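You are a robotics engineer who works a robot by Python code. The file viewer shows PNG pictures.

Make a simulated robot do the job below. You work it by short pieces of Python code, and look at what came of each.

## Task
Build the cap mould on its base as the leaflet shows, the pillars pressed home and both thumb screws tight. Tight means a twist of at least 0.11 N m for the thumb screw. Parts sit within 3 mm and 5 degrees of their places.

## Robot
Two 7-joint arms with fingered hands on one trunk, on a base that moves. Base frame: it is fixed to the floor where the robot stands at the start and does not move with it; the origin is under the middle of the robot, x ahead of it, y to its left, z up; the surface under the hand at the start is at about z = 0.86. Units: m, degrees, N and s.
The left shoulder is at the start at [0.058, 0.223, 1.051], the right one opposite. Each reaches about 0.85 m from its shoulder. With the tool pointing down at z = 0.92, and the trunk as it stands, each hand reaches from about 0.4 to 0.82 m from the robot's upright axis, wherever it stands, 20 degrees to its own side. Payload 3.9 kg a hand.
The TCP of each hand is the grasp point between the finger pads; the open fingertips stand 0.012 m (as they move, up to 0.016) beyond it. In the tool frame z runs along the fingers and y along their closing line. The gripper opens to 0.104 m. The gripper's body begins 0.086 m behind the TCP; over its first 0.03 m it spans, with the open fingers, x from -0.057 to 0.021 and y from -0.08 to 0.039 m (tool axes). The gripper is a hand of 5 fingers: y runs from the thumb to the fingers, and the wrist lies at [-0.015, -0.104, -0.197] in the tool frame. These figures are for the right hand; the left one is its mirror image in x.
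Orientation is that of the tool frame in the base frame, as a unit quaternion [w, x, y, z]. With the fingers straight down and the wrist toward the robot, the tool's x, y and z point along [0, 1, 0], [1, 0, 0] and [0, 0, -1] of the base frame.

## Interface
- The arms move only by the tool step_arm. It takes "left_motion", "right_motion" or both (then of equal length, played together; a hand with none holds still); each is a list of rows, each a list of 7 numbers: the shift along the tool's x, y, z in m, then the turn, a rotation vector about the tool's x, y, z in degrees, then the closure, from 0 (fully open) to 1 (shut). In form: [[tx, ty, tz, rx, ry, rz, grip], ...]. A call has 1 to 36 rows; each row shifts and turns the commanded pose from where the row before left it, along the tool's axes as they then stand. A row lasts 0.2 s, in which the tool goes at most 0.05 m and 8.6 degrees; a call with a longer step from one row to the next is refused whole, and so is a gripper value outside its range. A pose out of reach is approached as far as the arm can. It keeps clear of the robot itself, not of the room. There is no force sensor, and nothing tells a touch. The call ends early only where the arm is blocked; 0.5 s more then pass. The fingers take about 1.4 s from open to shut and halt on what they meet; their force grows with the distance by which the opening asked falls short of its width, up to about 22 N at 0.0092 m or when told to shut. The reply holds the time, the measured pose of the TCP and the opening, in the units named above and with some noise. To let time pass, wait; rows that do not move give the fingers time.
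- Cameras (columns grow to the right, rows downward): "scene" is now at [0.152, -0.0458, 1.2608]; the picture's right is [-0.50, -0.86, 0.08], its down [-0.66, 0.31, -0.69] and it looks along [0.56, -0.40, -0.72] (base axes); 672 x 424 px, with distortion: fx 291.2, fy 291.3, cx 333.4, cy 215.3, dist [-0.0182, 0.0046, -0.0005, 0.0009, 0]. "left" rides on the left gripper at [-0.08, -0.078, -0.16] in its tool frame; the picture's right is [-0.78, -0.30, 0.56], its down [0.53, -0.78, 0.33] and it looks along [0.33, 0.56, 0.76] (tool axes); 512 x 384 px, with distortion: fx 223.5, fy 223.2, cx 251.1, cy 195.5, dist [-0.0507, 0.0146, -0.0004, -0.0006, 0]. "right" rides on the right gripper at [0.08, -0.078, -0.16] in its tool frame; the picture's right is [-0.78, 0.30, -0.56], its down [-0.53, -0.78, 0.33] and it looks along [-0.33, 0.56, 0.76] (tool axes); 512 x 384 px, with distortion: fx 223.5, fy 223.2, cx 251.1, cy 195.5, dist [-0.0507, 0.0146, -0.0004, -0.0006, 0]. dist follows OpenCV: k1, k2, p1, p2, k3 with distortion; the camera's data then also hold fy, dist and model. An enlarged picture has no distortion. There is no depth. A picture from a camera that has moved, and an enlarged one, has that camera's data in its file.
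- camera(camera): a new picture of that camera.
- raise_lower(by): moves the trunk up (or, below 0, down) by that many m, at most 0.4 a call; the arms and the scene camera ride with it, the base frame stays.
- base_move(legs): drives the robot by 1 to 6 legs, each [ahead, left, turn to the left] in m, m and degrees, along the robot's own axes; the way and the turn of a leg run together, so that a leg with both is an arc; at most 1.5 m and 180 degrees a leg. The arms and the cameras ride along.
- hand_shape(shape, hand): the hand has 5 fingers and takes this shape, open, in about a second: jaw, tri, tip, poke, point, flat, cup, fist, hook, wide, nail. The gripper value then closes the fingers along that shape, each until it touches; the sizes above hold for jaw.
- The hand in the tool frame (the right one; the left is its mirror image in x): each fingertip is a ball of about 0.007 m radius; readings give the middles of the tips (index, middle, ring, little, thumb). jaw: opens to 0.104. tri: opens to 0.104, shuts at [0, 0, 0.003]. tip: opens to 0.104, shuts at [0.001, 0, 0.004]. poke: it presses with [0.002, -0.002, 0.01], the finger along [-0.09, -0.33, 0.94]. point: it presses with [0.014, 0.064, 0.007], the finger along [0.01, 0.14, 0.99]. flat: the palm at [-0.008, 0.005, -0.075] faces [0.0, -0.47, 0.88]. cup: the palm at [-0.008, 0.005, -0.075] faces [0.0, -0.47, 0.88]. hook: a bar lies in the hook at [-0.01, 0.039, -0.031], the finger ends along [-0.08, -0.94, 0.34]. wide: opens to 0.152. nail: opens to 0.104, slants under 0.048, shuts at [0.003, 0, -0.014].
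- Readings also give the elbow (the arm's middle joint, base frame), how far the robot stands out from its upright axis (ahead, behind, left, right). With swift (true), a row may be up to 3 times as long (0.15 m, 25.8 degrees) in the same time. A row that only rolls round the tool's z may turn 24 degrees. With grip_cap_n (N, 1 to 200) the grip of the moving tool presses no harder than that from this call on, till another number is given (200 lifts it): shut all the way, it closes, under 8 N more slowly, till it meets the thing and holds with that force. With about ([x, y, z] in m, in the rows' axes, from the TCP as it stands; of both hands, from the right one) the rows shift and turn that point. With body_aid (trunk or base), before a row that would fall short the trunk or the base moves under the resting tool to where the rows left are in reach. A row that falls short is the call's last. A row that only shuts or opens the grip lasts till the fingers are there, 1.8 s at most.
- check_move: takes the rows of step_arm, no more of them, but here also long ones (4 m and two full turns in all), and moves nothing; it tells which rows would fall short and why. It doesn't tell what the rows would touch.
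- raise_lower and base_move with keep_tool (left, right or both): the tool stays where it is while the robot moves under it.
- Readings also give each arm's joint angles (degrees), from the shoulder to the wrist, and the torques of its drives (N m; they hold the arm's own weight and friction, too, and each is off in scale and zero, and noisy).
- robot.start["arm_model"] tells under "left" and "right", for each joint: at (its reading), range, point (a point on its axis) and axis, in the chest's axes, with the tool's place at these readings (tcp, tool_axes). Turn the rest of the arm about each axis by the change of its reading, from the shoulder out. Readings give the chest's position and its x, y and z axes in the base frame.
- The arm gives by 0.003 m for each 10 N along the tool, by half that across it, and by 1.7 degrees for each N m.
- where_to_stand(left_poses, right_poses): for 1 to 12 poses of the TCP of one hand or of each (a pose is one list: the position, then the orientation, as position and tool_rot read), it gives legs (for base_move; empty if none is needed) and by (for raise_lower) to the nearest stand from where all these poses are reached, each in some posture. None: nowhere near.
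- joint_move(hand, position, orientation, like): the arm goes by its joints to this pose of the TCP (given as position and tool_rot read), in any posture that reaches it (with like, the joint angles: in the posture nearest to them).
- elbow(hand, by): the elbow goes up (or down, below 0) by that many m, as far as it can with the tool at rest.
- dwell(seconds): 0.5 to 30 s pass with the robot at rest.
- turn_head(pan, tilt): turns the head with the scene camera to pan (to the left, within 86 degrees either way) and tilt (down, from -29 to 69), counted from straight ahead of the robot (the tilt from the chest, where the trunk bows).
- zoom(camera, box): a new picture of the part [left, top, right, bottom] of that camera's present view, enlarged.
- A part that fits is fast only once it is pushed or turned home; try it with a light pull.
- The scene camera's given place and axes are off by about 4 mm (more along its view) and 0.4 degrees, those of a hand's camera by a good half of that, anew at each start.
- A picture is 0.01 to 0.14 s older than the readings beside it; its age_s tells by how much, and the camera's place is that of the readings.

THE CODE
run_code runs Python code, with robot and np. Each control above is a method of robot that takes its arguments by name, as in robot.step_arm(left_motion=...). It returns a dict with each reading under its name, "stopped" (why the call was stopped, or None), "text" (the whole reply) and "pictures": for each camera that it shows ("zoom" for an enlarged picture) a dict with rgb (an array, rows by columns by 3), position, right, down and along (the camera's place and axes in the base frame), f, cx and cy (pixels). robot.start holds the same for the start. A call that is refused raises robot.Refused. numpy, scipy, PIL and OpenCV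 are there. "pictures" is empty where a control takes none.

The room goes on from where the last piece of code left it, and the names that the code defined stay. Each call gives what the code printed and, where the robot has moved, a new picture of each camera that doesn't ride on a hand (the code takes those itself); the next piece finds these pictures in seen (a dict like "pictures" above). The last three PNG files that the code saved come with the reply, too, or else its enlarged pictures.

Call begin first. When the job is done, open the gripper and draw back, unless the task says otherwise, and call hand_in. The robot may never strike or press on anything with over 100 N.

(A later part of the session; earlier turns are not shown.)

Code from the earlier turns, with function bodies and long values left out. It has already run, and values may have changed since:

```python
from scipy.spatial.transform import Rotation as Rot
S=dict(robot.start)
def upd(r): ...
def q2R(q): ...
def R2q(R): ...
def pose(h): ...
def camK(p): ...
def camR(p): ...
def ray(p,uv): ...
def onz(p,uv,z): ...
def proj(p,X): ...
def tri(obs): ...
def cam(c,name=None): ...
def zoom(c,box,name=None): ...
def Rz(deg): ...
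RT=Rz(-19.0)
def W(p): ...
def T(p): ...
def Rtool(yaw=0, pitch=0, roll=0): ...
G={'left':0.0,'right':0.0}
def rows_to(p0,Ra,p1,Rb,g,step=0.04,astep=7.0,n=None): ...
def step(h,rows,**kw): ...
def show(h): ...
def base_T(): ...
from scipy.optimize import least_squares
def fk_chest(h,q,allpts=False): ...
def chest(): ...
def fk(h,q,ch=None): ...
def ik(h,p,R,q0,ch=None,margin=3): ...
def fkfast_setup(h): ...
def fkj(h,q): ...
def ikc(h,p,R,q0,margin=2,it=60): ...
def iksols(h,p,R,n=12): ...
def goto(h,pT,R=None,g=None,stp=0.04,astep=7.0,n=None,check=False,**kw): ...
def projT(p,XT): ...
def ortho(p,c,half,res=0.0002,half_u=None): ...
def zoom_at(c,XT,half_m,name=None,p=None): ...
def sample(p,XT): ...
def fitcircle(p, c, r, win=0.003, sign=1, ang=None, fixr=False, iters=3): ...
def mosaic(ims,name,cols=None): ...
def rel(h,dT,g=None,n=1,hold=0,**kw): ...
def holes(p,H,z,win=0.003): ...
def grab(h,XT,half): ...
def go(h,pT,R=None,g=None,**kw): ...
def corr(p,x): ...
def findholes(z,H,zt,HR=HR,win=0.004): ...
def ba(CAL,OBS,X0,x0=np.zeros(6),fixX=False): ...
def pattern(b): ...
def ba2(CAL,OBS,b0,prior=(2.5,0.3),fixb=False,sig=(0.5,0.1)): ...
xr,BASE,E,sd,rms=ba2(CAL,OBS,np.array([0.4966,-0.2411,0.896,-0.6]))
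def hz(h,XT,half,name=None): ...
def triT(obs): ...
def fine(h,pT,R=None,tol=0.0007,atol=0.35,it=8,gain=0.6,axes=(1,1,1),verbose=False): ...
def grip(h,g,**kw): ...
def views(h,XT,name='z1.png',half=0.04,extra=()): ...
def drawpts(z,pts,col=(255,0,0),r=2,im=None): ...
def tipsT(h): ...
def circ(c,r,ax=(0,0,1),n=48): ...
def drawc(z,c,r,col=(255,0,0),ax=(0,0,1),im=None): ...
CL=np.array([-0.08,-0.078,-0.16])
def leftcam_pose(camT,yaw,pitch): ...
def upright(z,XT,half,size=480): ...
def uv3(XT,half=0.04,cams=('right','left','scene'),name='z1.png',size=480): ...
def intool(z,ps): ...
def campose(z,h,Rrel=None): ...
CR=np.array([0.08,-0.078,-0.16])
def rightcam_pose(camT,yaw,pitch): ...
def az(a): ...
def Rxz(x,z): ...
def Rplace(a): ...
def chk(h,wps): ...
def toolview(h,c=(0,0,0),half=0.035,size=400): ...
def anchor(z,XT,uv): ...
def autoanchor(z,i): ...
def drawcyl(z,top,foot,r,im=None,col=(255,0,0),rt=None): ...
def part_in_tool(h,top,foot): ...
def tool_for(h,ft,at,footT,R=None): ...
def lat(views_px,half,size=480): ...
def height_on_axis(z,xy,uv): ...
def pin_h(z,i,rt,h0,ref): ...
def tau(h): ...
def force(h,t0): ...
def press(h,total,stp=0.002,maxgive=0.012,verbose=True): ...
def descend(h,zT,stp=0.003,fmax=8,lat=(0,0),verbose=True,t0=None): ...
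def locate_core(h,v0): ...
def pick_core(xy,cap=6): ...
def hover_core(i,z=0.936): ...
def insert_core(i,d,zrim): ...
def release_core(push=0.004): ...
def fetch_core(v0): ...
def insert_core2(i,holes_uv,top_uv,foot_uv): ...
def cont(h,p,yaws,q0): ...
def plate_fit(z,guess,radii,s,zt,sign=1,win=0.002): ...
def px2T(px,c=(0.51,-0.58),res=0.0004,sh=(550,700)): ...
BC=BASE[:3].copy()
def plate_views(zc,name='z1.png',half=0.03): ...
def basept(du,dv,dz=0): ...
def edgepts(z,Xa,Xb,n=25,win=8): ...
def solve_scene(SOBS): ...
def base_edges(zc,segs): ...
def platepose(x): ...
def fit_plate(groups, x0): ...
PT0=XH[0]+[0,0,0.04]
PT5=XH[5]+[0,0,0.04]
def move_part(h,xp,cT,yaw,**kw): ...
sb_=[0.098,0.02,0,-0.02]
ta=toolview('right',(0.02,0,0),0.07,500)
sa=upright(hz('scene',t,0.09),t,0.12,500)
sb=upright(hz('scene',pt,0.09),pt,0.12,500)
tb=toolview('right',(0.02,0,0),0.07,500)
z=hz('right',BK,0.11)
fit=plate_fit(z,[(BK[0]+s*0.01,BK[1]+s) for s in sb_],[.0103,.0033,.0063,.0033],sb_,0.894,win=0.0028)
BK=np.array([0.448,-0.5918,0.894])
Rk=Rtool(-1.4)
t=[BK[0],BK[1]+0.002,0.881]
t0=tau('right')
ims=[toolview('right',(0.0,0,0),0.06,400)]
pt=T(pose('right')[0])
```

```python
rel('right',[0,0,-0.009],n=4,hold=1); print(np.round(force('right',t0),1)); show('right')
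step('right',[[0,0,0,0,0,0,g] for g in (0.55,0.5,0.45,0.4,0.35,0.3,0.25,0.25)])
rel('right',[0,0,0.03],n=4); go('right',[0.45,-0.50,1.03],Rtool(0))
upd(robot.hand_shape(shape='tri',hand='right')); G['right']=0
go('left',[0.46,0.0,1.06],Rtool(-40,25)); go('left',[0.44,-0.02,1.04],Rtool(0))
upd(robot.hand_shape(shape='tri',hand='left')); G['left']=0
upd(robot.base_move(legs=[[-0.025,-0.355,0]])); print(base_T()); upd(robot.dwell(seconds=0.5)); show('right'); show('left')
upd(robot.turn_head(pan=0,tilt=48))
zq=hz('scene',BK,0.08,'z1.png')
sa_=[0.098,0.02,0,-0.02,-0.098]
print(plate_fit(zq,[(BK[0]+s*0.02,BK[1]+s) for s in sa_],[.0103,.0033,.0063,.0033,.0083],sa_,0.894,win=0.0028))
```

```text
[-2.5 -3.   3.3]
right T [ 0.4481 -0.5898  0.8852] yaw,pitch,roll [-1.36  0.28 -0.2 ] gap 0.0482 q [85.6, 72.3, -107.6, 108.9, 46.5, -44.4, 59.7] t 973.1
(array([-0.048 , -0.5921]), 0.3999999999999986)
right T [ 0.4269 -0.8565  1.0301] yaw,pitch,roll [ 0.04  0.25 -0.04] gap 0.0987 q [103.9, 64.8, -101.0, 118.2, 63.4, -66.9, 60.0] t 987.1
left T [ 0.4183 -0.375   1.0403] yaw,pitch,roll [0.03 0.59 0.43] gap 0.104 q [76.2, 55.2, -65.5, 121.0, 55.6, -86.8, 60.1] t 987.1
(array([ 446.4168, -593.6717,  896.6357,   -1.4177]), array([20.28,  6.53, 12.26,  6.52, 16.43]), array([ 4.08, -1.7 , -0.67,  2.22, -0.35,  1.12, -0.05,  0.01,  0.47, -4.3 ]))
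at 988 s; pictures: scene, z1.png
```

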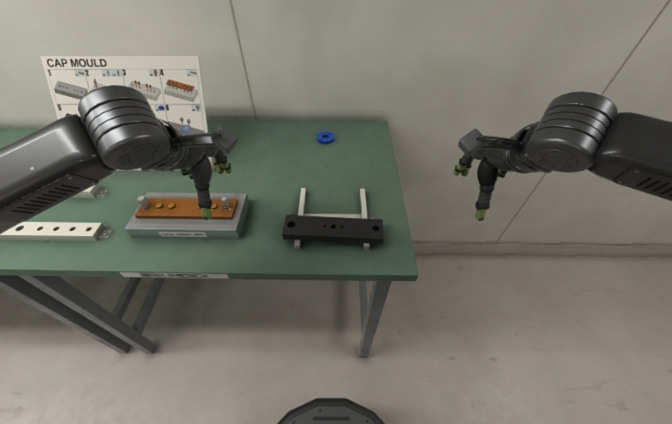

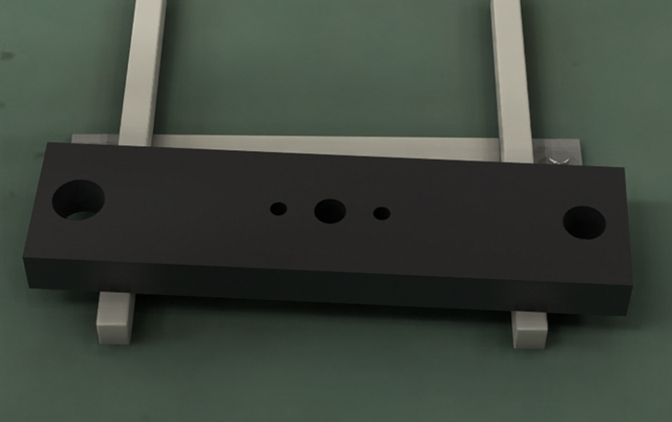

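```python
g_=[T(onz(zq,uv,0.894))[:2] for uv in [(78,199.5),(278.5,208.5),(330,211),(381.5,213.5),(584,222.5)]]
fit=plate_fit(zq,g_,[.0103,.0033,.0063,.0033,.0083],sa_,0.894,win=0.001); print(fit, g_[2])
BK=np.array([g_[2][0],g_[2][1],0.894]); YK=fit[0][3]
ROLL=24; GOFF=0.055
def grips(cT,yaw,dz=-0.0085,off=GOFF):
    out={}
    for h,s in(('left',1),('right',-1)):
        out[h]=(np.array(cT)+Rz(yaw)@np.array([0,s*off,dz]),Rtool(yaw,0,-s*ROLL))
    return out
def rows2(tg,g=None,stp=0.03,astep=6,n=None):
    if n is None: n=max(len(rows_to(*pose(h),W(tg[h][0]),tg[h][1],0,stp,astep)) for h in tg)
    return {h+'_motion':rows_to(*pose(h),W(tg[h][0]),tg[h][1],G[h] if g is None else g,n=n) for h in tg}
def step2(m,**kw):
    N=len(m['left_motion'])
    for i in range(0,N,36):
        r=upd(robot.step_arm(left_motion=m['left_motion'][i:i+36],right_motion=m['right_motion'][i:i+36],**kw))
        for h in('left','right'): G[h]=m[h+'_motion'][min(i+35,N-1)][6]
        if r['stopped']: break
    return r
def go2(tg,**kw):
    r=step2(rows2(tg,**kw))
    for h in tg:
        e=np.linalg.norm(T(pose(h)[0])-tg[h][0])
        if e>0.009 or r['stopped']: print('SHORT',h,e,[l for l in r['text'].split('\n') if ':' not in l[:28]]); raise RuntimeError('short')
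def fine2(tg,it=4,tol=0.0008,gain=0.6):
    for k in range(it):
        m={};big=False
        for h in tg:
            p,Rm=pose(h); e=W(tg[h][0])-p; rv=np.degrees(Rot.from_matrix(Rm.T@tg[h][1]).as_rotvec())
            ok=np.linalg.norm(e)<tol and np.linalg.norm(rv)<0.5; big|=not ok; gg=0 if ok else gain
            m[h+'_motion']=[[float(x) for x in np.r_[Rm.T@e*gg,rv*gg]]+[G[h]],[0,0,0,0,0,0,G[h]]]
        if not big: return
        step2(m)
def rel2(dT,n=1,hold=0,dR=None,**kw):
    m={}
    for h in('left','right'):
        d=np.array(dT if dR is None or h=='left' else dR,float)
        m[h+'_motion']=[[float(x) for x in pose(h)[1].T@W(d)/n]+[0,0,0,G[h]]]*n+[[0,0,0,0,0,0,G[h]]]*hold
    return step2(m,**kw)
def grip2(gs,**kw): return step2({h+'_motion':[[0,0,0,0,0,0,float(g)] for g in gs] for h in('left','right')},**kw)
gp=grips(BK+[0,0,0.05],YK)
for h in gp: print(h,gp[h][0],T(W(gp[h][0])+gp[h][1]@(CL if h=='left' else CR)),T(W(gp[h][0])+gp[h][1]@np.array([0.015 if h=='left' else -0.015,-0.104,-0.197])))
print(robot.check_move(**rows2(gp))['text'])
```

```text
(array([ 448.7632, -593.8037,  894.4045,   -2.9873]), array([20.5 ,  6.56, 12.32,  6.55, 16.5 ]), array([-0.03, -0.01,  0.03,  0.01,  0.  ,  0.01,  0.02, -0.01, -0.03,  0.  ])) [ 0.4489 -0.5939]
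left [ 0.4518 -0.539   0.9355] [ 0.3735 -0.5429  1.1142] [ 0.3528 -0.4399  1.1094]
right [ 0.4461 -0.6489  0.9355] [ 0.3686 -0.6368  1.1142] [ 0.3373 -0.7371  1.1094]
every row is in reach
left fingertips at the last pose, as now bent (base frame): [[0.302, -0.688, 0.937], [0.307, -0.674, 0.929], [0.261, -0.612, 0.977], [0.265, -0.599, 0.978], [0.195, -0.635, 0.935]]
right fingertips at the last pose, as now bent (base frame): [[0.27, -0.773, 0.937], [0.264, -0.787, 0.929], [0.188, -0.799, 0.976], [0.182, -0.811, 0.977], [0.157, -0.735, 0.934]]
at 988 s; pictures: scene
```

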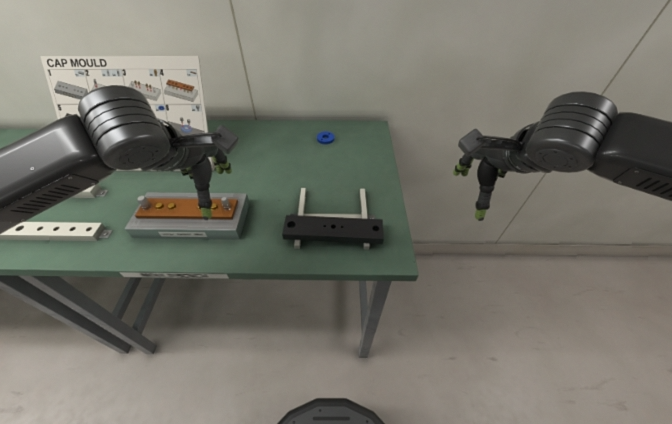

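```python
go2(grips(BK+[0,0,0.10],YK,off=0.09),g=0.25)
go2(grips(BK+[0,0.001,0.04],YK,off=0.054),stp=0.015); show('left'); show('right')
gp=grips(BK+[0,0.001,0],YK,off=0.054)
go2(gp,stp=0.008); fine2(gp); show('left'); show('right'); print(tipsT('left')[[0,1,4]],tipsT('right')[[0,1,4]])
a=upright(hz('scene',BK+[0,0,0.03],0.1),BK+[0,0,0.03],0.13,600)
mosaic([a,toolview('left',(0,0,0),0.07,600),toolview('right',(0,0,0),0.07,600)],'z1.png')
```

```text
left T [ 0.4515 -0.5399  0.9251] yaw,pitch,roll [ -2.95  -0.21 -23.81] gap 0.08 q [58.3, 37.5, -67.4, 107.7, 41.9, -62.3, 72.4] t 991.7
right T [ 0.446  -0.6464  0.9273] yaw,pitch,roll [-3.32  0.29 24.26] gap 0.0778 q [81.9, 41.1, -98.1, 111.4, 39.4, -53.4, 100.0] t 991.7
left T [ 0.4515 -0.5392  0.8848] yaw,pitch,roll [ -3.23   0.14 -24.02] gap 0.08 q [54.7, 37.3, -69.6, 104.7, 37.9, -56.7, 72.5] t 996.2
right T [ 0.4459 -0.6465  0.8855] yaw,pitch,roll [-2.98 -0.09 24.01] gap 0.0778 q [77.4, 39.6, -99.8, 108.1, 34.1, -50.6, 101.7] t 996.2
[[ 0.4968 -0.5519  0.8848]
 [ 0.4979 -0.536   0.8781]
 [ 0.4045 -0.5375  0.882 ]] [[ 0.4922 -0.6407  0.8847]
 [ 0.4915 -0.6546  0.8786]
 [ 0.3991 -0.6427  0.8833]]
at 996 s; pictures: scene, z1.png
```

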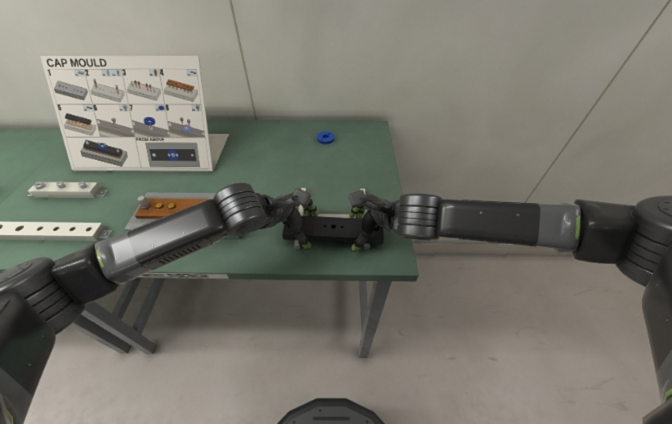

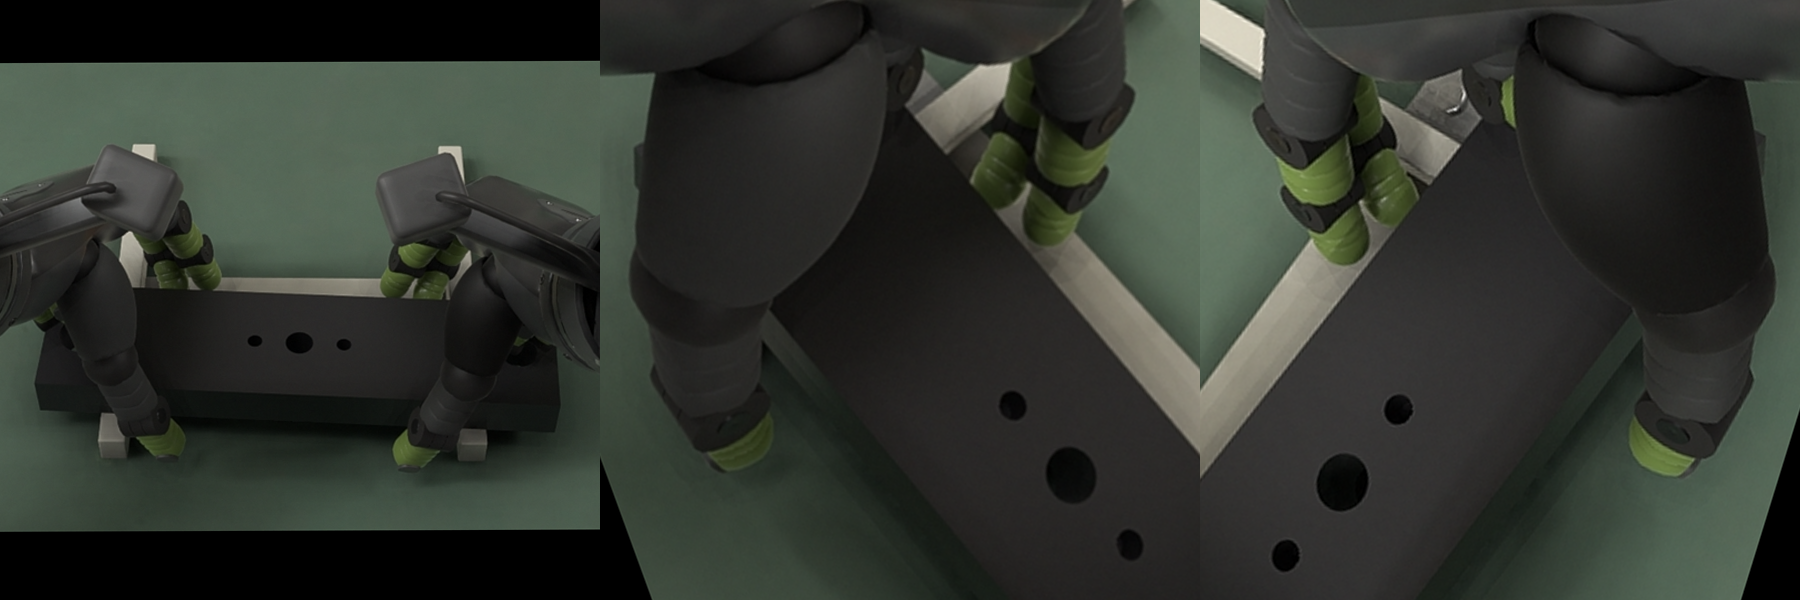

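```python
tl0,tr0=tau('left'),tau('right')
grip2((0.3,0.35,0.39,0.42),grip_cap_n=20); grip2((1.0,),grip_cap_n=20); show('left'); show('right')
def st2(): print('L',np.round(T(pose('left')[0])*1000,1),np.round(force('left',tl0),1),S['left_finger_gap'],' R',np.round(T(pose('right')[0])*1000,1),np.round(force('right',tr0),1),S['right_finger_gap'])
ia=[toolview('left',(-0.02,0,0),0.06,400),toolview('right',(0.02,0,0),0.06,400)]
for k in range(4):
    rel2([0,0,0.004],n=2,hold=1); st2()
ib=[toolview('left',(-0.02,0,0),0.06,400),toolview('right',(0.02,0,0),0.06,400)]
mosaic(ia+ib,'z1.png',2); zq=hz('scene',BK+[0,0,0.01],0.08,'z2.png')
```

```text
left T [ 0.4521 -0.5392  0.8844] yaw,pitch,roll [ -3.21   0.24 -24.08] gap 0.0507 q [54.7, 37.3, -69.6, 104.7, 37.9, -56.7, 72.5] t 999.6
right T [ 0.4462 -0.6463  0.8855] yaw,pitch,roll [-2.98 -0.09 24.01] gap 0.0501 q [77.4, 39.6, -99.8, 108.1, 34.0, -50.6, 101.7] t 999.6
L [ 451.8 -539.3  885.1] [ 0.5  0.1 -7.8] 0.0494  R [ 446.5 -645.5  886.1] [ 0.8  0.7 -8.3] 0.0493
L [ 451.8 -538.6  892.7] [ 0.8  0.  -9.4] 0.049  R [ 445.6 -645.8  891.4] [-0.8 -1.9 -8.4] 0.0487
L [ 451.2 -537.1  896.6] [-0.7  1.1 -8.3] 0.0486  R [ 445.8 -644.9  894.1] [  0.8   0.2 -10.3] 0.048
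L [ 452.2 -537.9  900.2] [ 0.3 -0.4 -8.4] 0.0486  R [ 446.1 -644.6  899.2] [-1.3 -0.5 -8.4] 0.048
at 1003 s; pictures: scene, z1.png, z2.png
```

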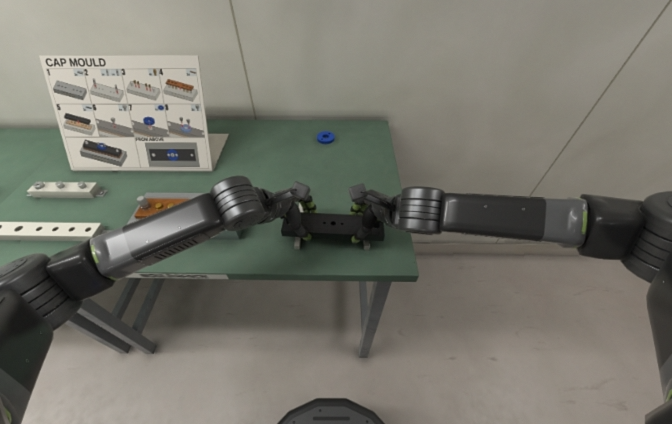

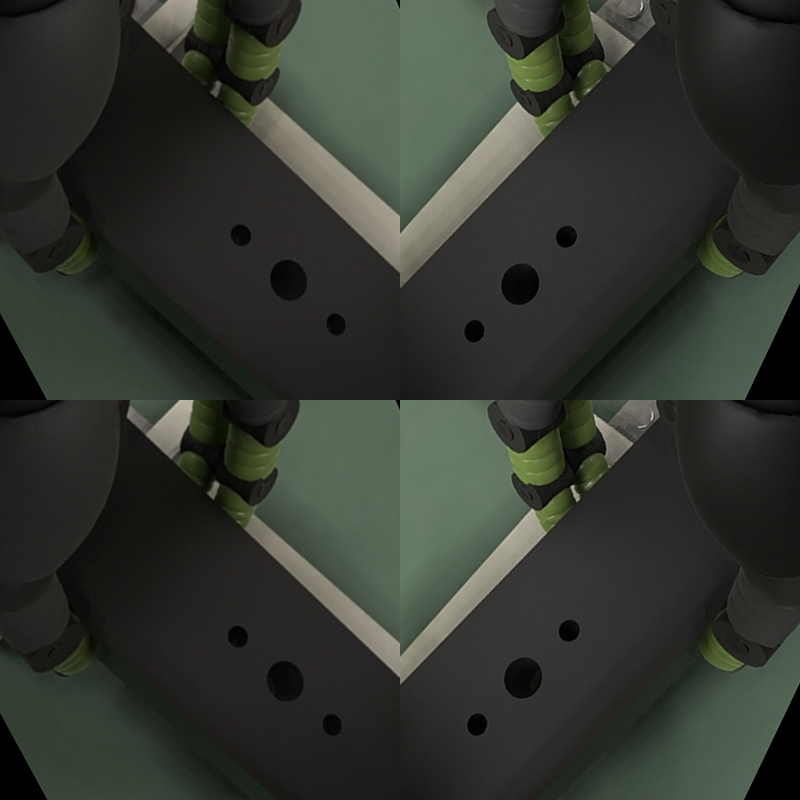

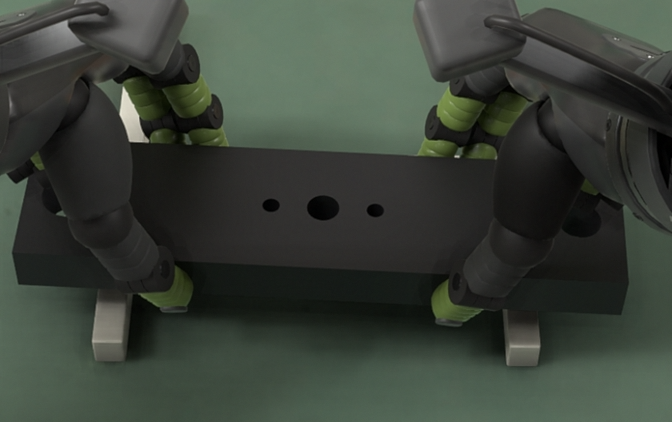

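```python
def rigid2(cT,dT,rvT=(0,0,0),n=1,hold=0):
    D=RT@Rot.from_rotvec(np.radians(rvT)).as_matrix()@RT.T; tg={}
    for h in('left','right'):
        p,R=pose(h); tg[h]=(T(W(cT)+W(dT)+D@(p-W(cT))),D@R)
    m=rows2(tg,n=n)
    for h in('left','right'): m[h+'_motion']+=[[0,0,0,0,0,0,G[h]]]*hold
    return step2(m)
def mid(): return (T(pose('left')[0])+T(pose('right')[0]))/2
rigid2(mid(),[0.02,0,0.07],(0,0,2.5),n=10); st2()
m_=mid(); upd(robot.base_move(legs=[[0.0,float(BC[1]-m_[1]),-0.4]])); print(base_T()); upd(robot.dwell(seconds=0.5)); st2()
m_=mid(); rigid2(m_,[BC[0]-m_[0],BC[1]-m_[1],0.957-m_[2]],n=6,hold=2); st2()
def black_views():
    global zq,VL,VR
    zq=hz('scene',BC+[0,0,0.035],0.09,'z1.png'); c=mid()+[0,0,0.008]
    VL=upright(hz('left',c,0.05),c,0.045,500); VR=upright(hz('right',c,0.05),c,0.045,500); mosaic([VL,VR],'z2.png')
black_views()
```

```text
L [ 468.8 -539.3  969.6] [-1.   1.6 -8. ] 0.0486  R [ 468.6 -646.7  971.4] [-2.2 -2.5 -8.8] 0.048
(array([-0.0504, -0.2423]), -0.3999999999999986)
L [ 470.2 -195.1  971. ] [-0.9  2.2 -8. ] 0.0489  R [ 467.3 -302.7  969.4] [-2.6 -2.2 -8.9] 0.0483
L [ 497.1 -187.2  957.5] [-0.8 -1.8 -9.2] 0.0482  R [ 495.8 -294.5  956.7] [ -1.6   0.5 -10.6] 0.0483
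at 1012 s; pictures: scene, z1.png, z2.png
```

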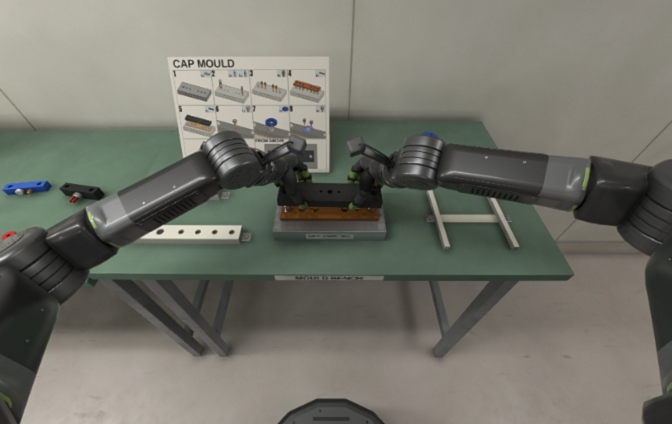

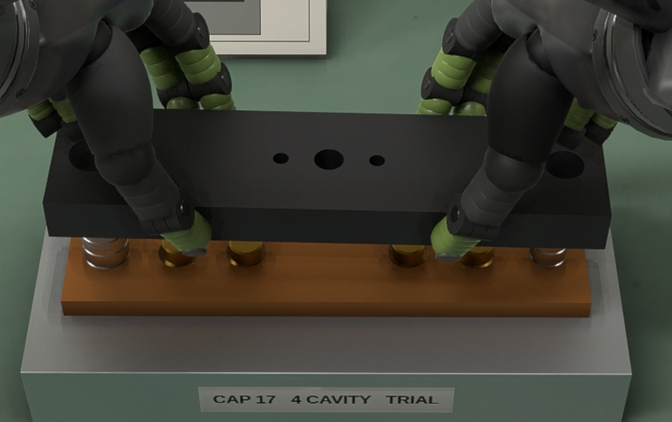

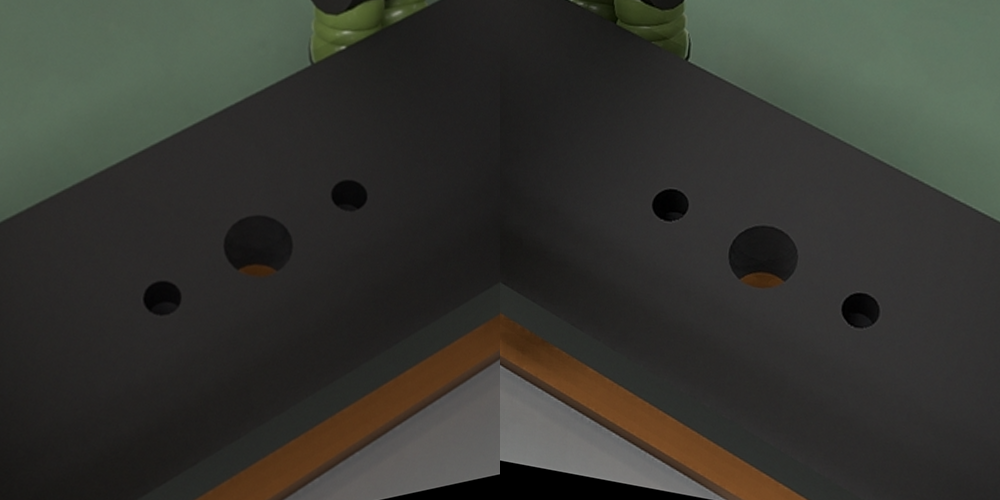

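```python
def fit_plate2(groups,x0):
    def f(x):
        c,Rm=platepose(x); out=[]
        for k,g in enumerate(groups):
            e=x[6+6*k:12+6*k]; q=corr(g['z'],e)
            for kind,X,uv in g['obs']:
                X=np.array(X,float); XX=c+X@Rm.T if kind[0]=='p' else X
                s=np.linalg.norm(W(np.atleast_2d(XX)[0])-q['position'])/q['f']*1000
                if kind.endswith('l'):
                    a,b=projT(q,XX); t=(b-a)/np.linalg.norm(b-a); out+=list(((np.atleast_2d(uv)-a)@[-t[1],t[0]])*s/0.2)
                else: out+=list((projT(q,XX)-uv)*s/0.2)
            out+=list(e[:3]/g['sig'])+list(e[3:]/0.12)
        return np.array(out)
    s=least_squares(f,np.r_[x0,np.zeros(6*len(groups))],loss='soft_l1'); cov=np.linalg.inv(s.jac.T@s.jac)
    return s.x[:6],s.x[6:].reshape(-1,6),np.sqrt(np.mean(s.fun**2)),np.sqrt(np.diag(cov))[:6]
back=[(.029,.03,0),(.029,-.03,0)]; fb=[(-.029,.03,-.02),(-.029,-.03,-.02)]
groups=[dict(z=zq,sig=0.7,obs=[('p',(0,.02,0),(280.5,158)),('p',(0,0,0),(329,159.5)),('p',(0,-.02,0),(377,160.5)),('p',(0,-.098,0),(564,164)),
  ('p',(-.029,.115,0),(44,203)),('p',(-.029,.115,-.02),(49,235)),('p',(-.029,-.115,0),(611,215)),('p',(-.029,-.115,-.02),(606,249)),('pl',back,[(160,110),(415,114)]),
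  ('f',basept(-.06,.13),(21,372)),('f',basept(-.06,-.13),(632,374)),('f',basept(-.029,.115,.01),(62,301)),('f',basept(-.029,-.115,.01),(591,303))]),
 dict(z=VL,sig=1.0,obs=[('p',(0,.02,0),(162,298)),('p',(0,0,0),(258,246)),('p',(0,-.02,0),(349,195.5)),('pl',back,[(0,222),(313,62)]),('pl',fb,[(197,499),(499,315)])]),
 dict(z=VR,sig=1.0,obs=[('p',(0,.02,0),(170.5,205)),('p',(0,0,0),(263.5,257)),('p',(0,-.02,0),(360.5,310.5)),('pl',back,[(190,60),(499,220)]),('pl',fb,[(0,314),(307,499)])])]
xp,e,rms,sd=fit_plate2(groups,np.r_[BC*1e3+[0,0,68],0,0,0]); print(xp,rms,sd);print(e)
c,Rm=platepose(xp); offs=[(c+Rm@[0,s,-0.02]-X) for s,X in((.098,PT0),(-.098,PT5))]; print(np.round(np.array(offs)*1e3,1))
```

```text
[ 495.848  -242.2561  964.435    -1.39      0.52      0.5613] 0.9915939565449865 [0.4976 0.1782 0.5299 0.2318 0.2849 0.2709]
[[-0.038   0.16   -1.1975  0.0224  0.0353  0.0123]
 [-0.0317  0.687  -0.1363  0.0543 -0.0065 -0.0142]
 [-1.4844  0.1024  0.5101  0.0339  0.0511 -0.0073]]
[[ 0.7 -0.8  9.7]
 [-2.4 -0.8  7.8]]
at 1012 s; pictures: none, as the robot has not moved
```

```python
D=Rz(BASE[3])@Rm.T; rv=np.degrees(Rot.from_matrix(D).as_rotvec()); print(rv)
rigid2(c,[BC[0]-c[0],BC[1]-c[1],-0.005],rv,n=3,hold=2); st2()
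def desc2(n,stp=0.002,fmin=-2):
    for k in range(n):
        r=rel2([0,0,-stp],hold=1); st2()
        if r['stopped'] or force('left',tl0)[2]+force('right',tr0)[2]>fmin: return False
    return True
print(desc2(8,0.002,-3))
black_views()
```

```text
[-0.5698 -0.5107  0.8933]
L [ 497.9 -187.4  951.9] [-0.3 -1.8 -9. ] 0.0481  R [ 497.3 -294.5  953.7] [ -1.3   0.5 -10.7] 0.0479
L [ 498.4 -187.3  949.9] [-0.6  0.7 -8.4] 0.0481  R [ 498.4 -294.6  950.7] [-2.6 -0.7 -9.8] 0.0479
L [ 497.6 -186.9  947.6] [ 0.3  0.  -9.2] 0.0481  R [ 496.6 -294.3  948.6] [-3.1 -2.  -9.5] 0.0481
L [ 498.1 -186.3  946.9] [ 0.4 -0.2 -9.4] 0.0481  R [ 497.4 -295.4  947.4] [ -2.   -0.8 -10. ] 0.0482
L [ 497.4 -188.   944.4] [ 0.1  0.5 -9.3] 0.0481  R [ 497.1 -293.4  944.9] [ -0.8  -0.6 -11. ] 0.0482
L [ 497.9 -188.7  942.1] [ 0.6 -0.2 -8.2] 0.0481  R [ 497.6 -294.1  943.8] [ -1.7  -0.5 -10.9] 0.0482
L [ 497.1 -187.2  939.3] [-0.1  0.9 -7.5] 0.0481  R [ 497.3 -294.3  942.8] [ -2.   -0.4 -10.1] 0.0482
L [ 497.5 -187.2  938.4] [ 0.7 -0.4 -7.8] 0.0482  R [ 496.3 -295.4  940.3] [-4.5 -0.4 -8.7] 0.048
L [ 498.7 -186.5  937.5] [ 1.2 -0.4 -8.8] 0.0479  R [ 496.1 -295.   936.7] [ -0.3   1.1 -11.3] 0.0484
True
at 1018 s; pictures: scene, z1.png, z2.png
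```

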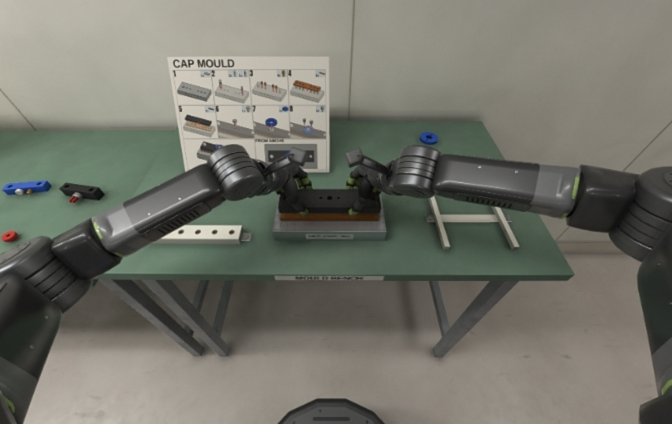

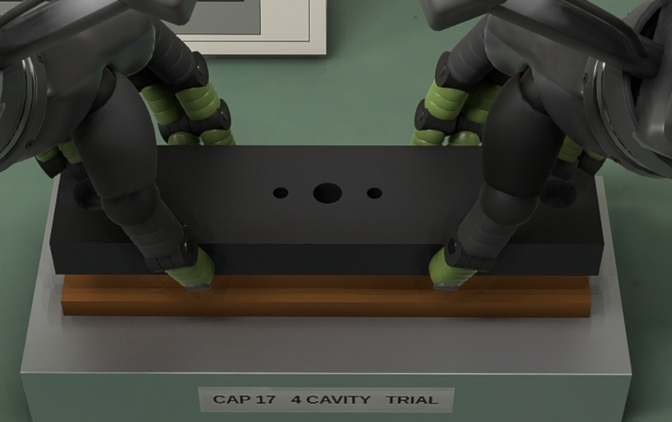

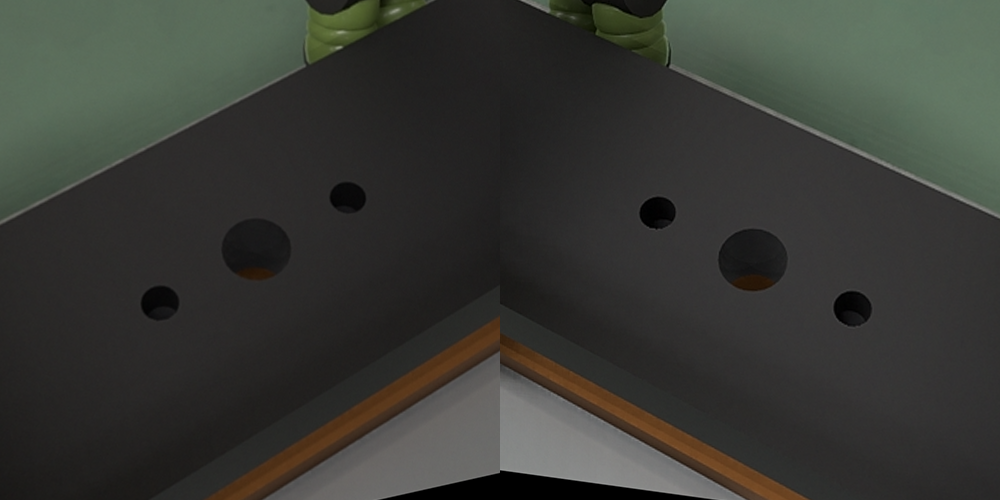

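```python
print(desc2(14,0.002,-3))
black_views()
```

```text
L [ 498.2 -186.9  935.5] [-0.7  1.4 -7.9] 0.0475  R [ 497.2 -294.2  936.2] [ -1.8  -0.8 -10.3] 0.0481
L [ 499.  -186.3  932.9] [ 0.2  0.  -9.2] 0.0482  R [ 497.3 -295.2  934.1] [-3.7 -0.2 -9.1] 0.0481
L [ 498.4 -185.7  930.1] [-1.4  1.4 -7.9] 0.0482  R [ 497.9 -294.8  932.1] [-4.7 -0.8 -8.5] 0.0483
L [ 497.7 -187.1  928.1] [ 0.3  0.4 -9. ] 0.0482  R [ 496.6 -294.8  930.7] [ -1.2   0.7 -10.6] 0.0483
L [ 498.5 -186.8  925.9] [ 0.8  0.8 -9.5] 0.0482  R [ 496.4 -293.8  927.2] [ -2.4  -1.  -10.9] 0.0483
L [ 498.4 -187.1  924.3] [-1.3  2.1 -8.2] 0.0482  R [ 497.6 -295.1  926.6] [-4.6 -1.8 -8. ] 0.0483
L [ 498.  -187.8  923.4] [ 0.2  0.6 -9.2] 0.0482  R [ 497.4 -294.7  924.4] [ -0.5   0.5 -10.9] 0.0484
L [ 498.7 -187.5  921.5] [-0.4  0.4 -8.9] 0.0482  R [ 498.  -294.6  923.1] [-2.4 -1.  -9.7] 0.0483
L [ 498.6 -186.6  919.2] [-0.1  1.  -8.5] 0.0479  R [ 496.3 -295.1  920.8] [-4.1 -1.1 -8.4] 0.0483
L [ 498.5 -186.7  918.8] [ 1.4  1.1 -5.8] 0.0479  R [ 496.5 -295.   919.5] [-3.2 -0.3 -8.4] 0.0483
L [ 498.4 -186.7  917.9] [ 2.5  1.  -3.2] 0.0479  R [ 496.6 -294.8  919.1] [-2.9 -1.  -5.2] 0.0485
L [ 498.4 -186.6  917.7] [2.  1.4 1.2] 0.0479  R [ 497.4 -295.1  917.7] [-3.3 -0.2 -1.2] 0.0485
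False
at 1025 s; pictures: scene, z1.png, z2.png
```

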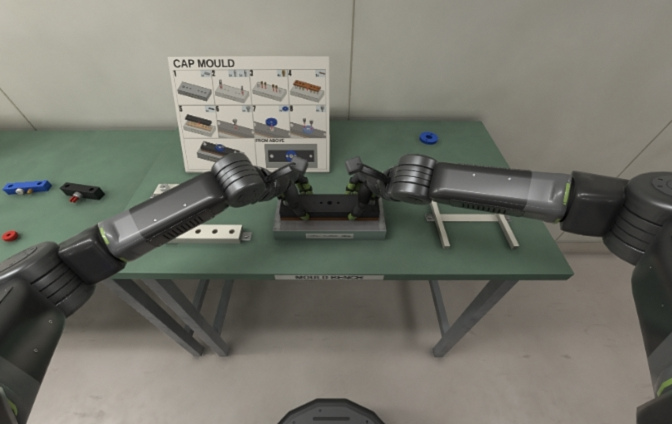

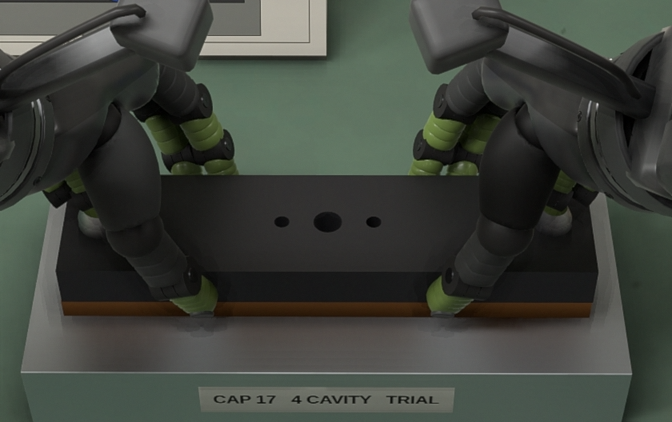

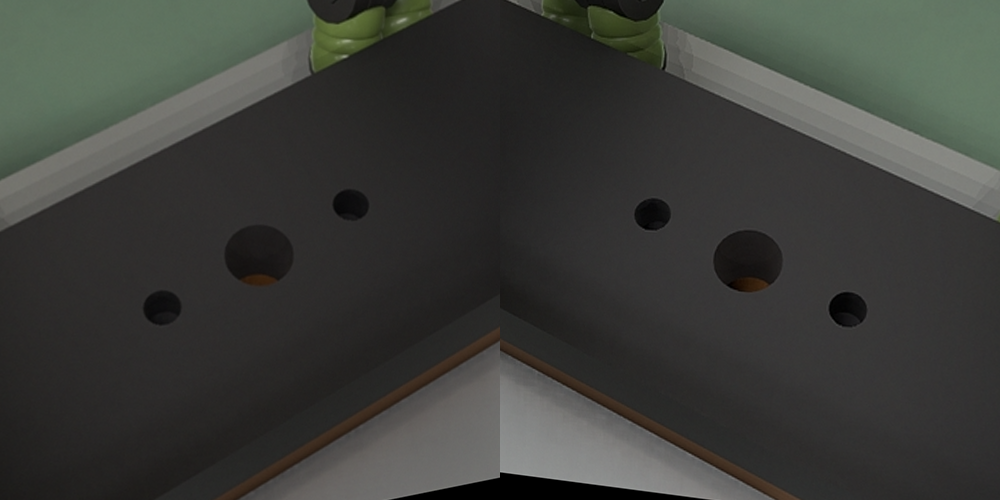

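```python
grip2((0.55,0.5,0.45,0.4,0.35,0.3,0.25,0.25))
rel2([0,0,0.03],n=4); rel2([0,0.03,0.06],n=4,dR=[0,-0.03,0.06])
go('right',[0.47,-0.47,1.03],Rtool(30,20)); go('left',[0.47,-0.02,1.02],Rtool(0))
zq=hz('scene',BC+[0,0,0.02],0.08,'z1.png')
print(plate_fit(zq,[(BC[0],BC[1]+s) for s in (0.02,0,-0.02)],[.0033,.0063,.0033],[0.02,0,-0.02],0.9257,win=0.002))
upd(robot.base_move(legs=[[0.03,0.17,0]])); print(base_T()); upd(robot.dwell(seconds=0.5))
go('right',[0.57,-0.16,1.03],Rtool(65,45)); show('right')
BU=np.array([0.5905,0.1978,0.888])
go('left',[0.57,0.198,0.96],Rtool(0),g=0.5); upd(robot.dwell(seconds=0.5)); show('left')
V=uv3(BU,0.022,name='z2.png'); V2=uv3([0.5895,0.0785,0.89],0.016,name='z3.png')
```

```text
(array([ 496.8425, -241.7631,  926.0593,   -0.3556]), array([ 6.55, 12.32,  6.54]), array([ 0.01, -0.02, -0.01,  0.04,  0.01, -0.02]))
(array([-0.0182, -0.0709]), -0.5)
right T [ 0.5691 -0.1619  1.0299] yaw,pitch,roll [65.34 45.03 -0.49] gap 0.0807 q [61.0, 41.5, -60.9, 79.0, 138.6, -36.0, -73.6] t 1039.2
left T [0.5688 0.2004 0.9607] yaw,pitch,roll [-0.22  0.09 -0.07] gap 0.0521 q [69.7, 49.7, -67.7, 91.3, 52.3, -67.1, 42.1] t 1041.0
at 1041 s; pictures: scene, z1.png, z2.png, z3.png
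```

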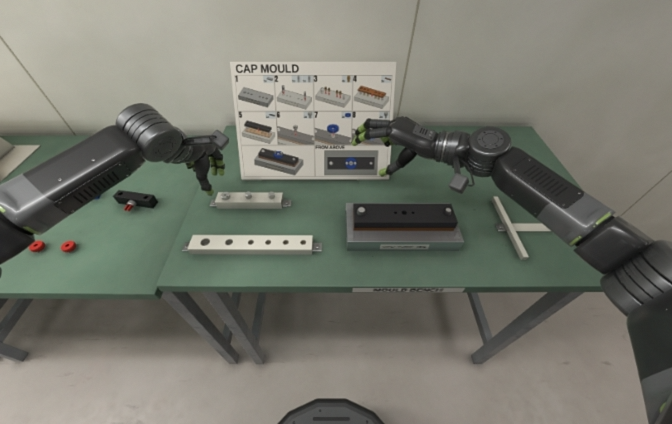

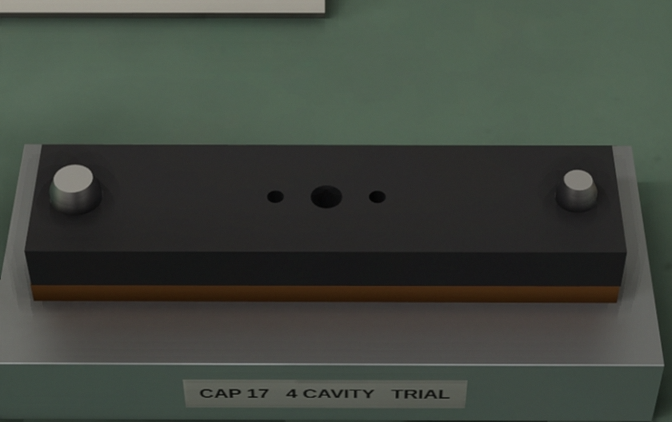

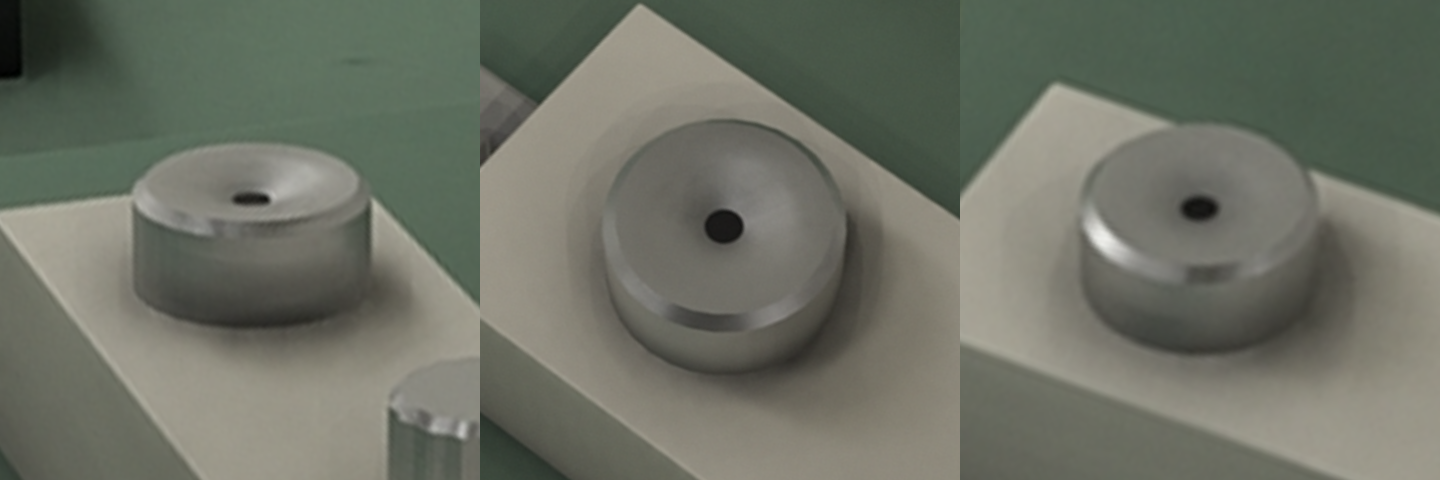

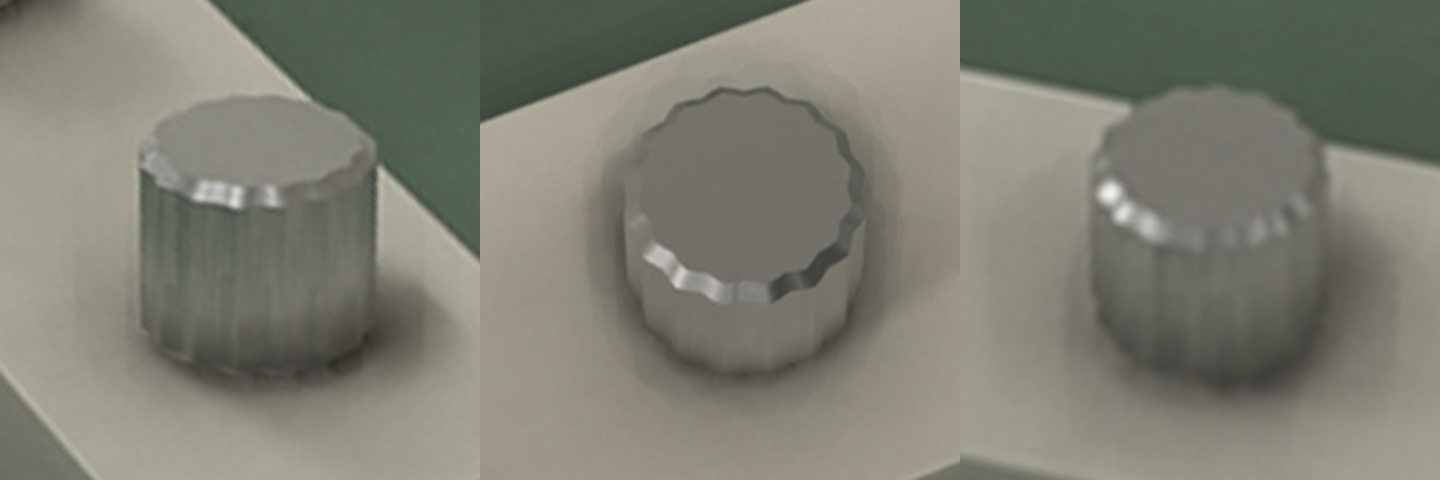

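```python
bt,e=triT([(V[0],(251,182)),(V[1],(244,217)),(V[2],(240,195))]); print(bt,e)
st,e=triT([(V2[0],(258,141)),(V2[1],(265,186)),(V2[2],(249,157))]); print(st,e)
ZR2=bt[2]-0.010; print(ZR2, T(onz(V[1],(244,217),0.8937)))
Rl=Rtool(0)
def pick_pin(xy,zs,cap=6,gs=(0.66,0.7,0.74,0.77),side='right'):
    t=[xy[0],xy[1],zs+0.0122]
    go('left',[t[0],t[1],t[2]+0.025],Rl,g=gs[0]-0.06,stp=0.015)
    go('left',t,Rl,stp=0.008); fine('left',t,Rl,it=6,tol=0.0006); show('left')
    step('left',[[0,0,0,0,0,0,g] for g in gs],grip_cap_n=cap); grip('left',1.0,grip_cap_n=cap); show('left'); print([S['left_fingertips'][i] for i in(0,1,4)])
    ta=toolview('left',(0,0,0.01),0.03); t0=tau('left'); sa=upright(hz(side,t,0.035),t,0.03,400)
    for k in range(3):
        rel('left',[0,0,0.008],n=3); print(np.round(T(pose('left')[0])*1000,1),np.round(force('left',t0),1),S['left_finger_gap'])
    rel('left',[0,0,0.006],n=2)
    tb=toolview('left',(0,0,0.01),0.03); print([S['left_fingertips'][i] for i in(0,1,4)])
    pt=T(pose('left')[0]); sc=upright(hz(side,pt-[0,0,0.01],0.035),pt-[0,0,0.01],0.03,400)
    mosaic([ta,sa,tb,sc],'z1.png',2)
pick_pin(T(onz(V[1],(244,217),bt[2]))[:2],ZR2)
```

```text
[0.5908 0.1974 0.8934] [0.72 0.57 0.41]
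[0.5896 0.0772 0.8978] [0.64 0.6  0.61]
0.8833992337328153 [0.5901 0.197  0.8937]
left T [0.5904 0.1966 0.8959] yaw,pitch,roll [-0.12 -0.12  0.23] gap 0.0391 q [66.1, 45.3, -71.0, 82.6, 48.7, -59.2, 42.0] t 1044.8
left T [0.5913 0.1966 0.896 ] yaw,pitch,roll [-0.12 -0.12  0.23] gap 0.0147 q [66.1, 45.3, -71.0, 82.7, 48.8, -59.2, 42.1] t 1047.9
[[-0.0091, 0.0134, 0.0038], [0.0085, 0.0141, 0.0036], [0.0004, -0.0167, 0.0031]]
[589.3 196.2 904.4] [-0.4  0.2 -1.6] 0.0161
[590.3 195.6 912.8] [ 0.8  0.  -3. ] 0.0158
[590.2 198.3 920.8] [ 0.   0.2 -2. ] 0.0158
[[-0.0091, 0.0134, 0.0038], [0.0094, 0.0145, 0.004], [-0.0006, -0.0159, 0.0033]]
at 1052 s; pictures: scene, z1.png
```

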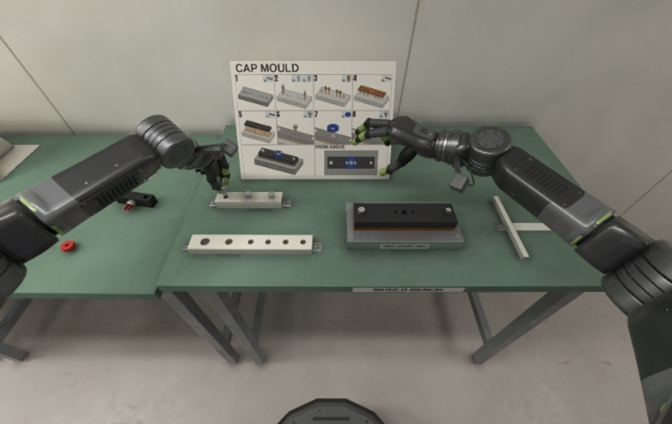

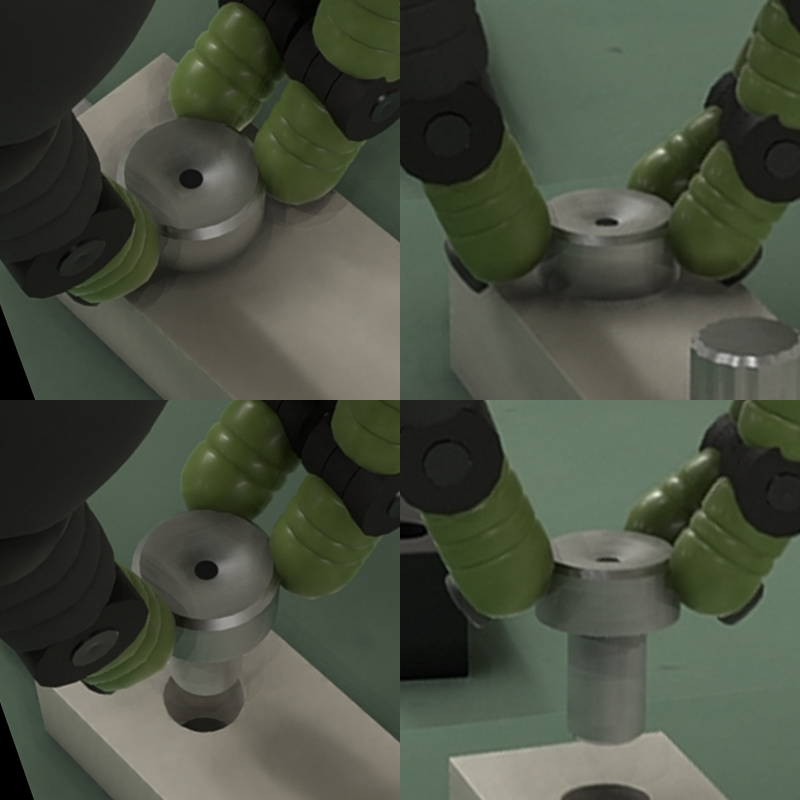

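```python
ZK=0.9257; HC=np.array([0.4967,-0.2415,ZK])
go('right',[0.50,-0.30,1.07],Rtool(60,45))
go('left',[0.53,0.19,0.94],Rl,stp=0.015); go('left',[0.50,0.08,0.985],Rl,stp=0.02)
upd(robot.base_move(legs=[[-0.03,-0.16,0]])); print(base_T()); upd(robot.dwell(seconds=0.5)); show('left')
go('right',[0.51,-0.50,1.045],Rtool(65,45))
go('left',[HC[0],HC[1],0.985],Rl,stp=0.02); t=[HC[0],HC[1],ZK+0.028+0.008]; go('left',t,Rl,stp=0.006); fine('left',t,Rl,it=2); upd(robot.dwell(seconds=0.5)); show('left')
V=uv3(HC+[0,0,0.018],0.03)
```

```text
(array([-0.047 , -0.2247]), -0.6000000000000014)
left T [ 0.4682 -0.0789  0.986 ] yaw,pitch,roll [ 0.04 -0.04 -0.25] gap 0.0159 q [71.0, 41.5, -68.7, 109.2, 45.3, -84.6, 62.3] t 1060.1
left T [ 0.4973 -0.2421  0.9633] yaw,pitch,roll [-0.06  0.16  0.03] gap 0.0174 q [73.2, 14.4, -75.0, 89.7, 37.1, -87.1, 69.8] t 1067.3
at 1067 s; pictures: scene, z1.png
```

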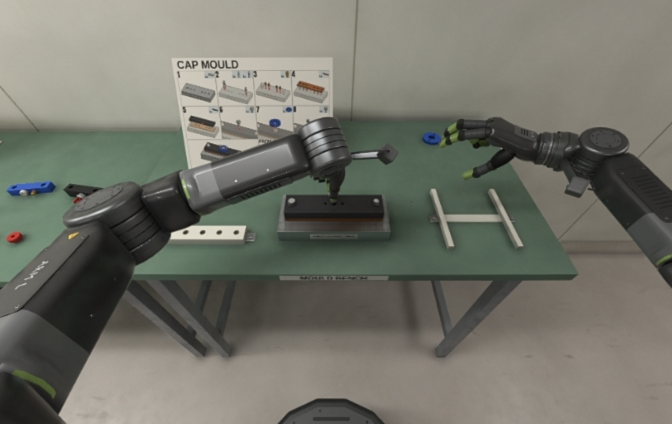

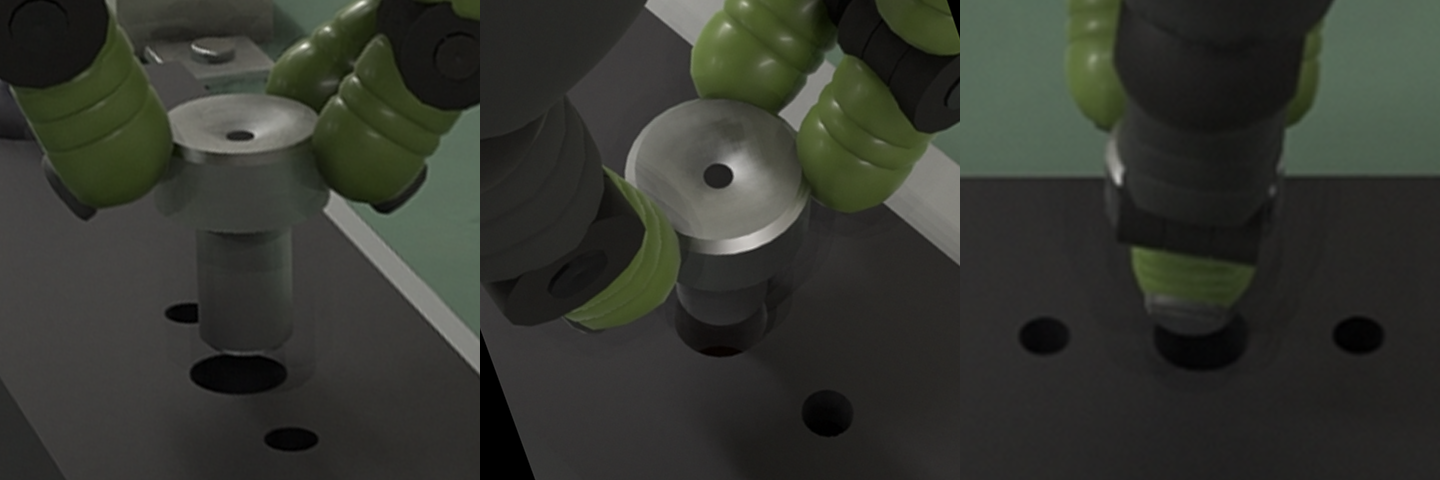

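```python
d=lat([(V[0],-7.5),(V[1],-1),(V[2],9)],0.03); print(d)
t=T(pose('left')[0])+d+[0,0,-0.0025]
go('left',t,Rl,stp=0.003); fine('left',t,Rl,it=5,tol=0.0006); show('left')
def bright(vs,name='z1.png',gam=0.6,cols=None): mosaic([(255*(v_['rgb']/255.)**gam) for v_ in vs],name,cols)
V=uv3(HC+[0,0,0.012],0.025,name=None); bright(V)
```

```text
[-0.0014 -0.0011  0.    ]
left T [ 0.4948 -0.243   0.9614] yaw,pitch,roll [-0.06  0.04  0.25] gap 0.0174 q [73.1, 14.0, -75.0, 89.6, 37.1, -87.5, 69.8] t 1070.7
at 1071 s; pictures: scene, z1.png
```

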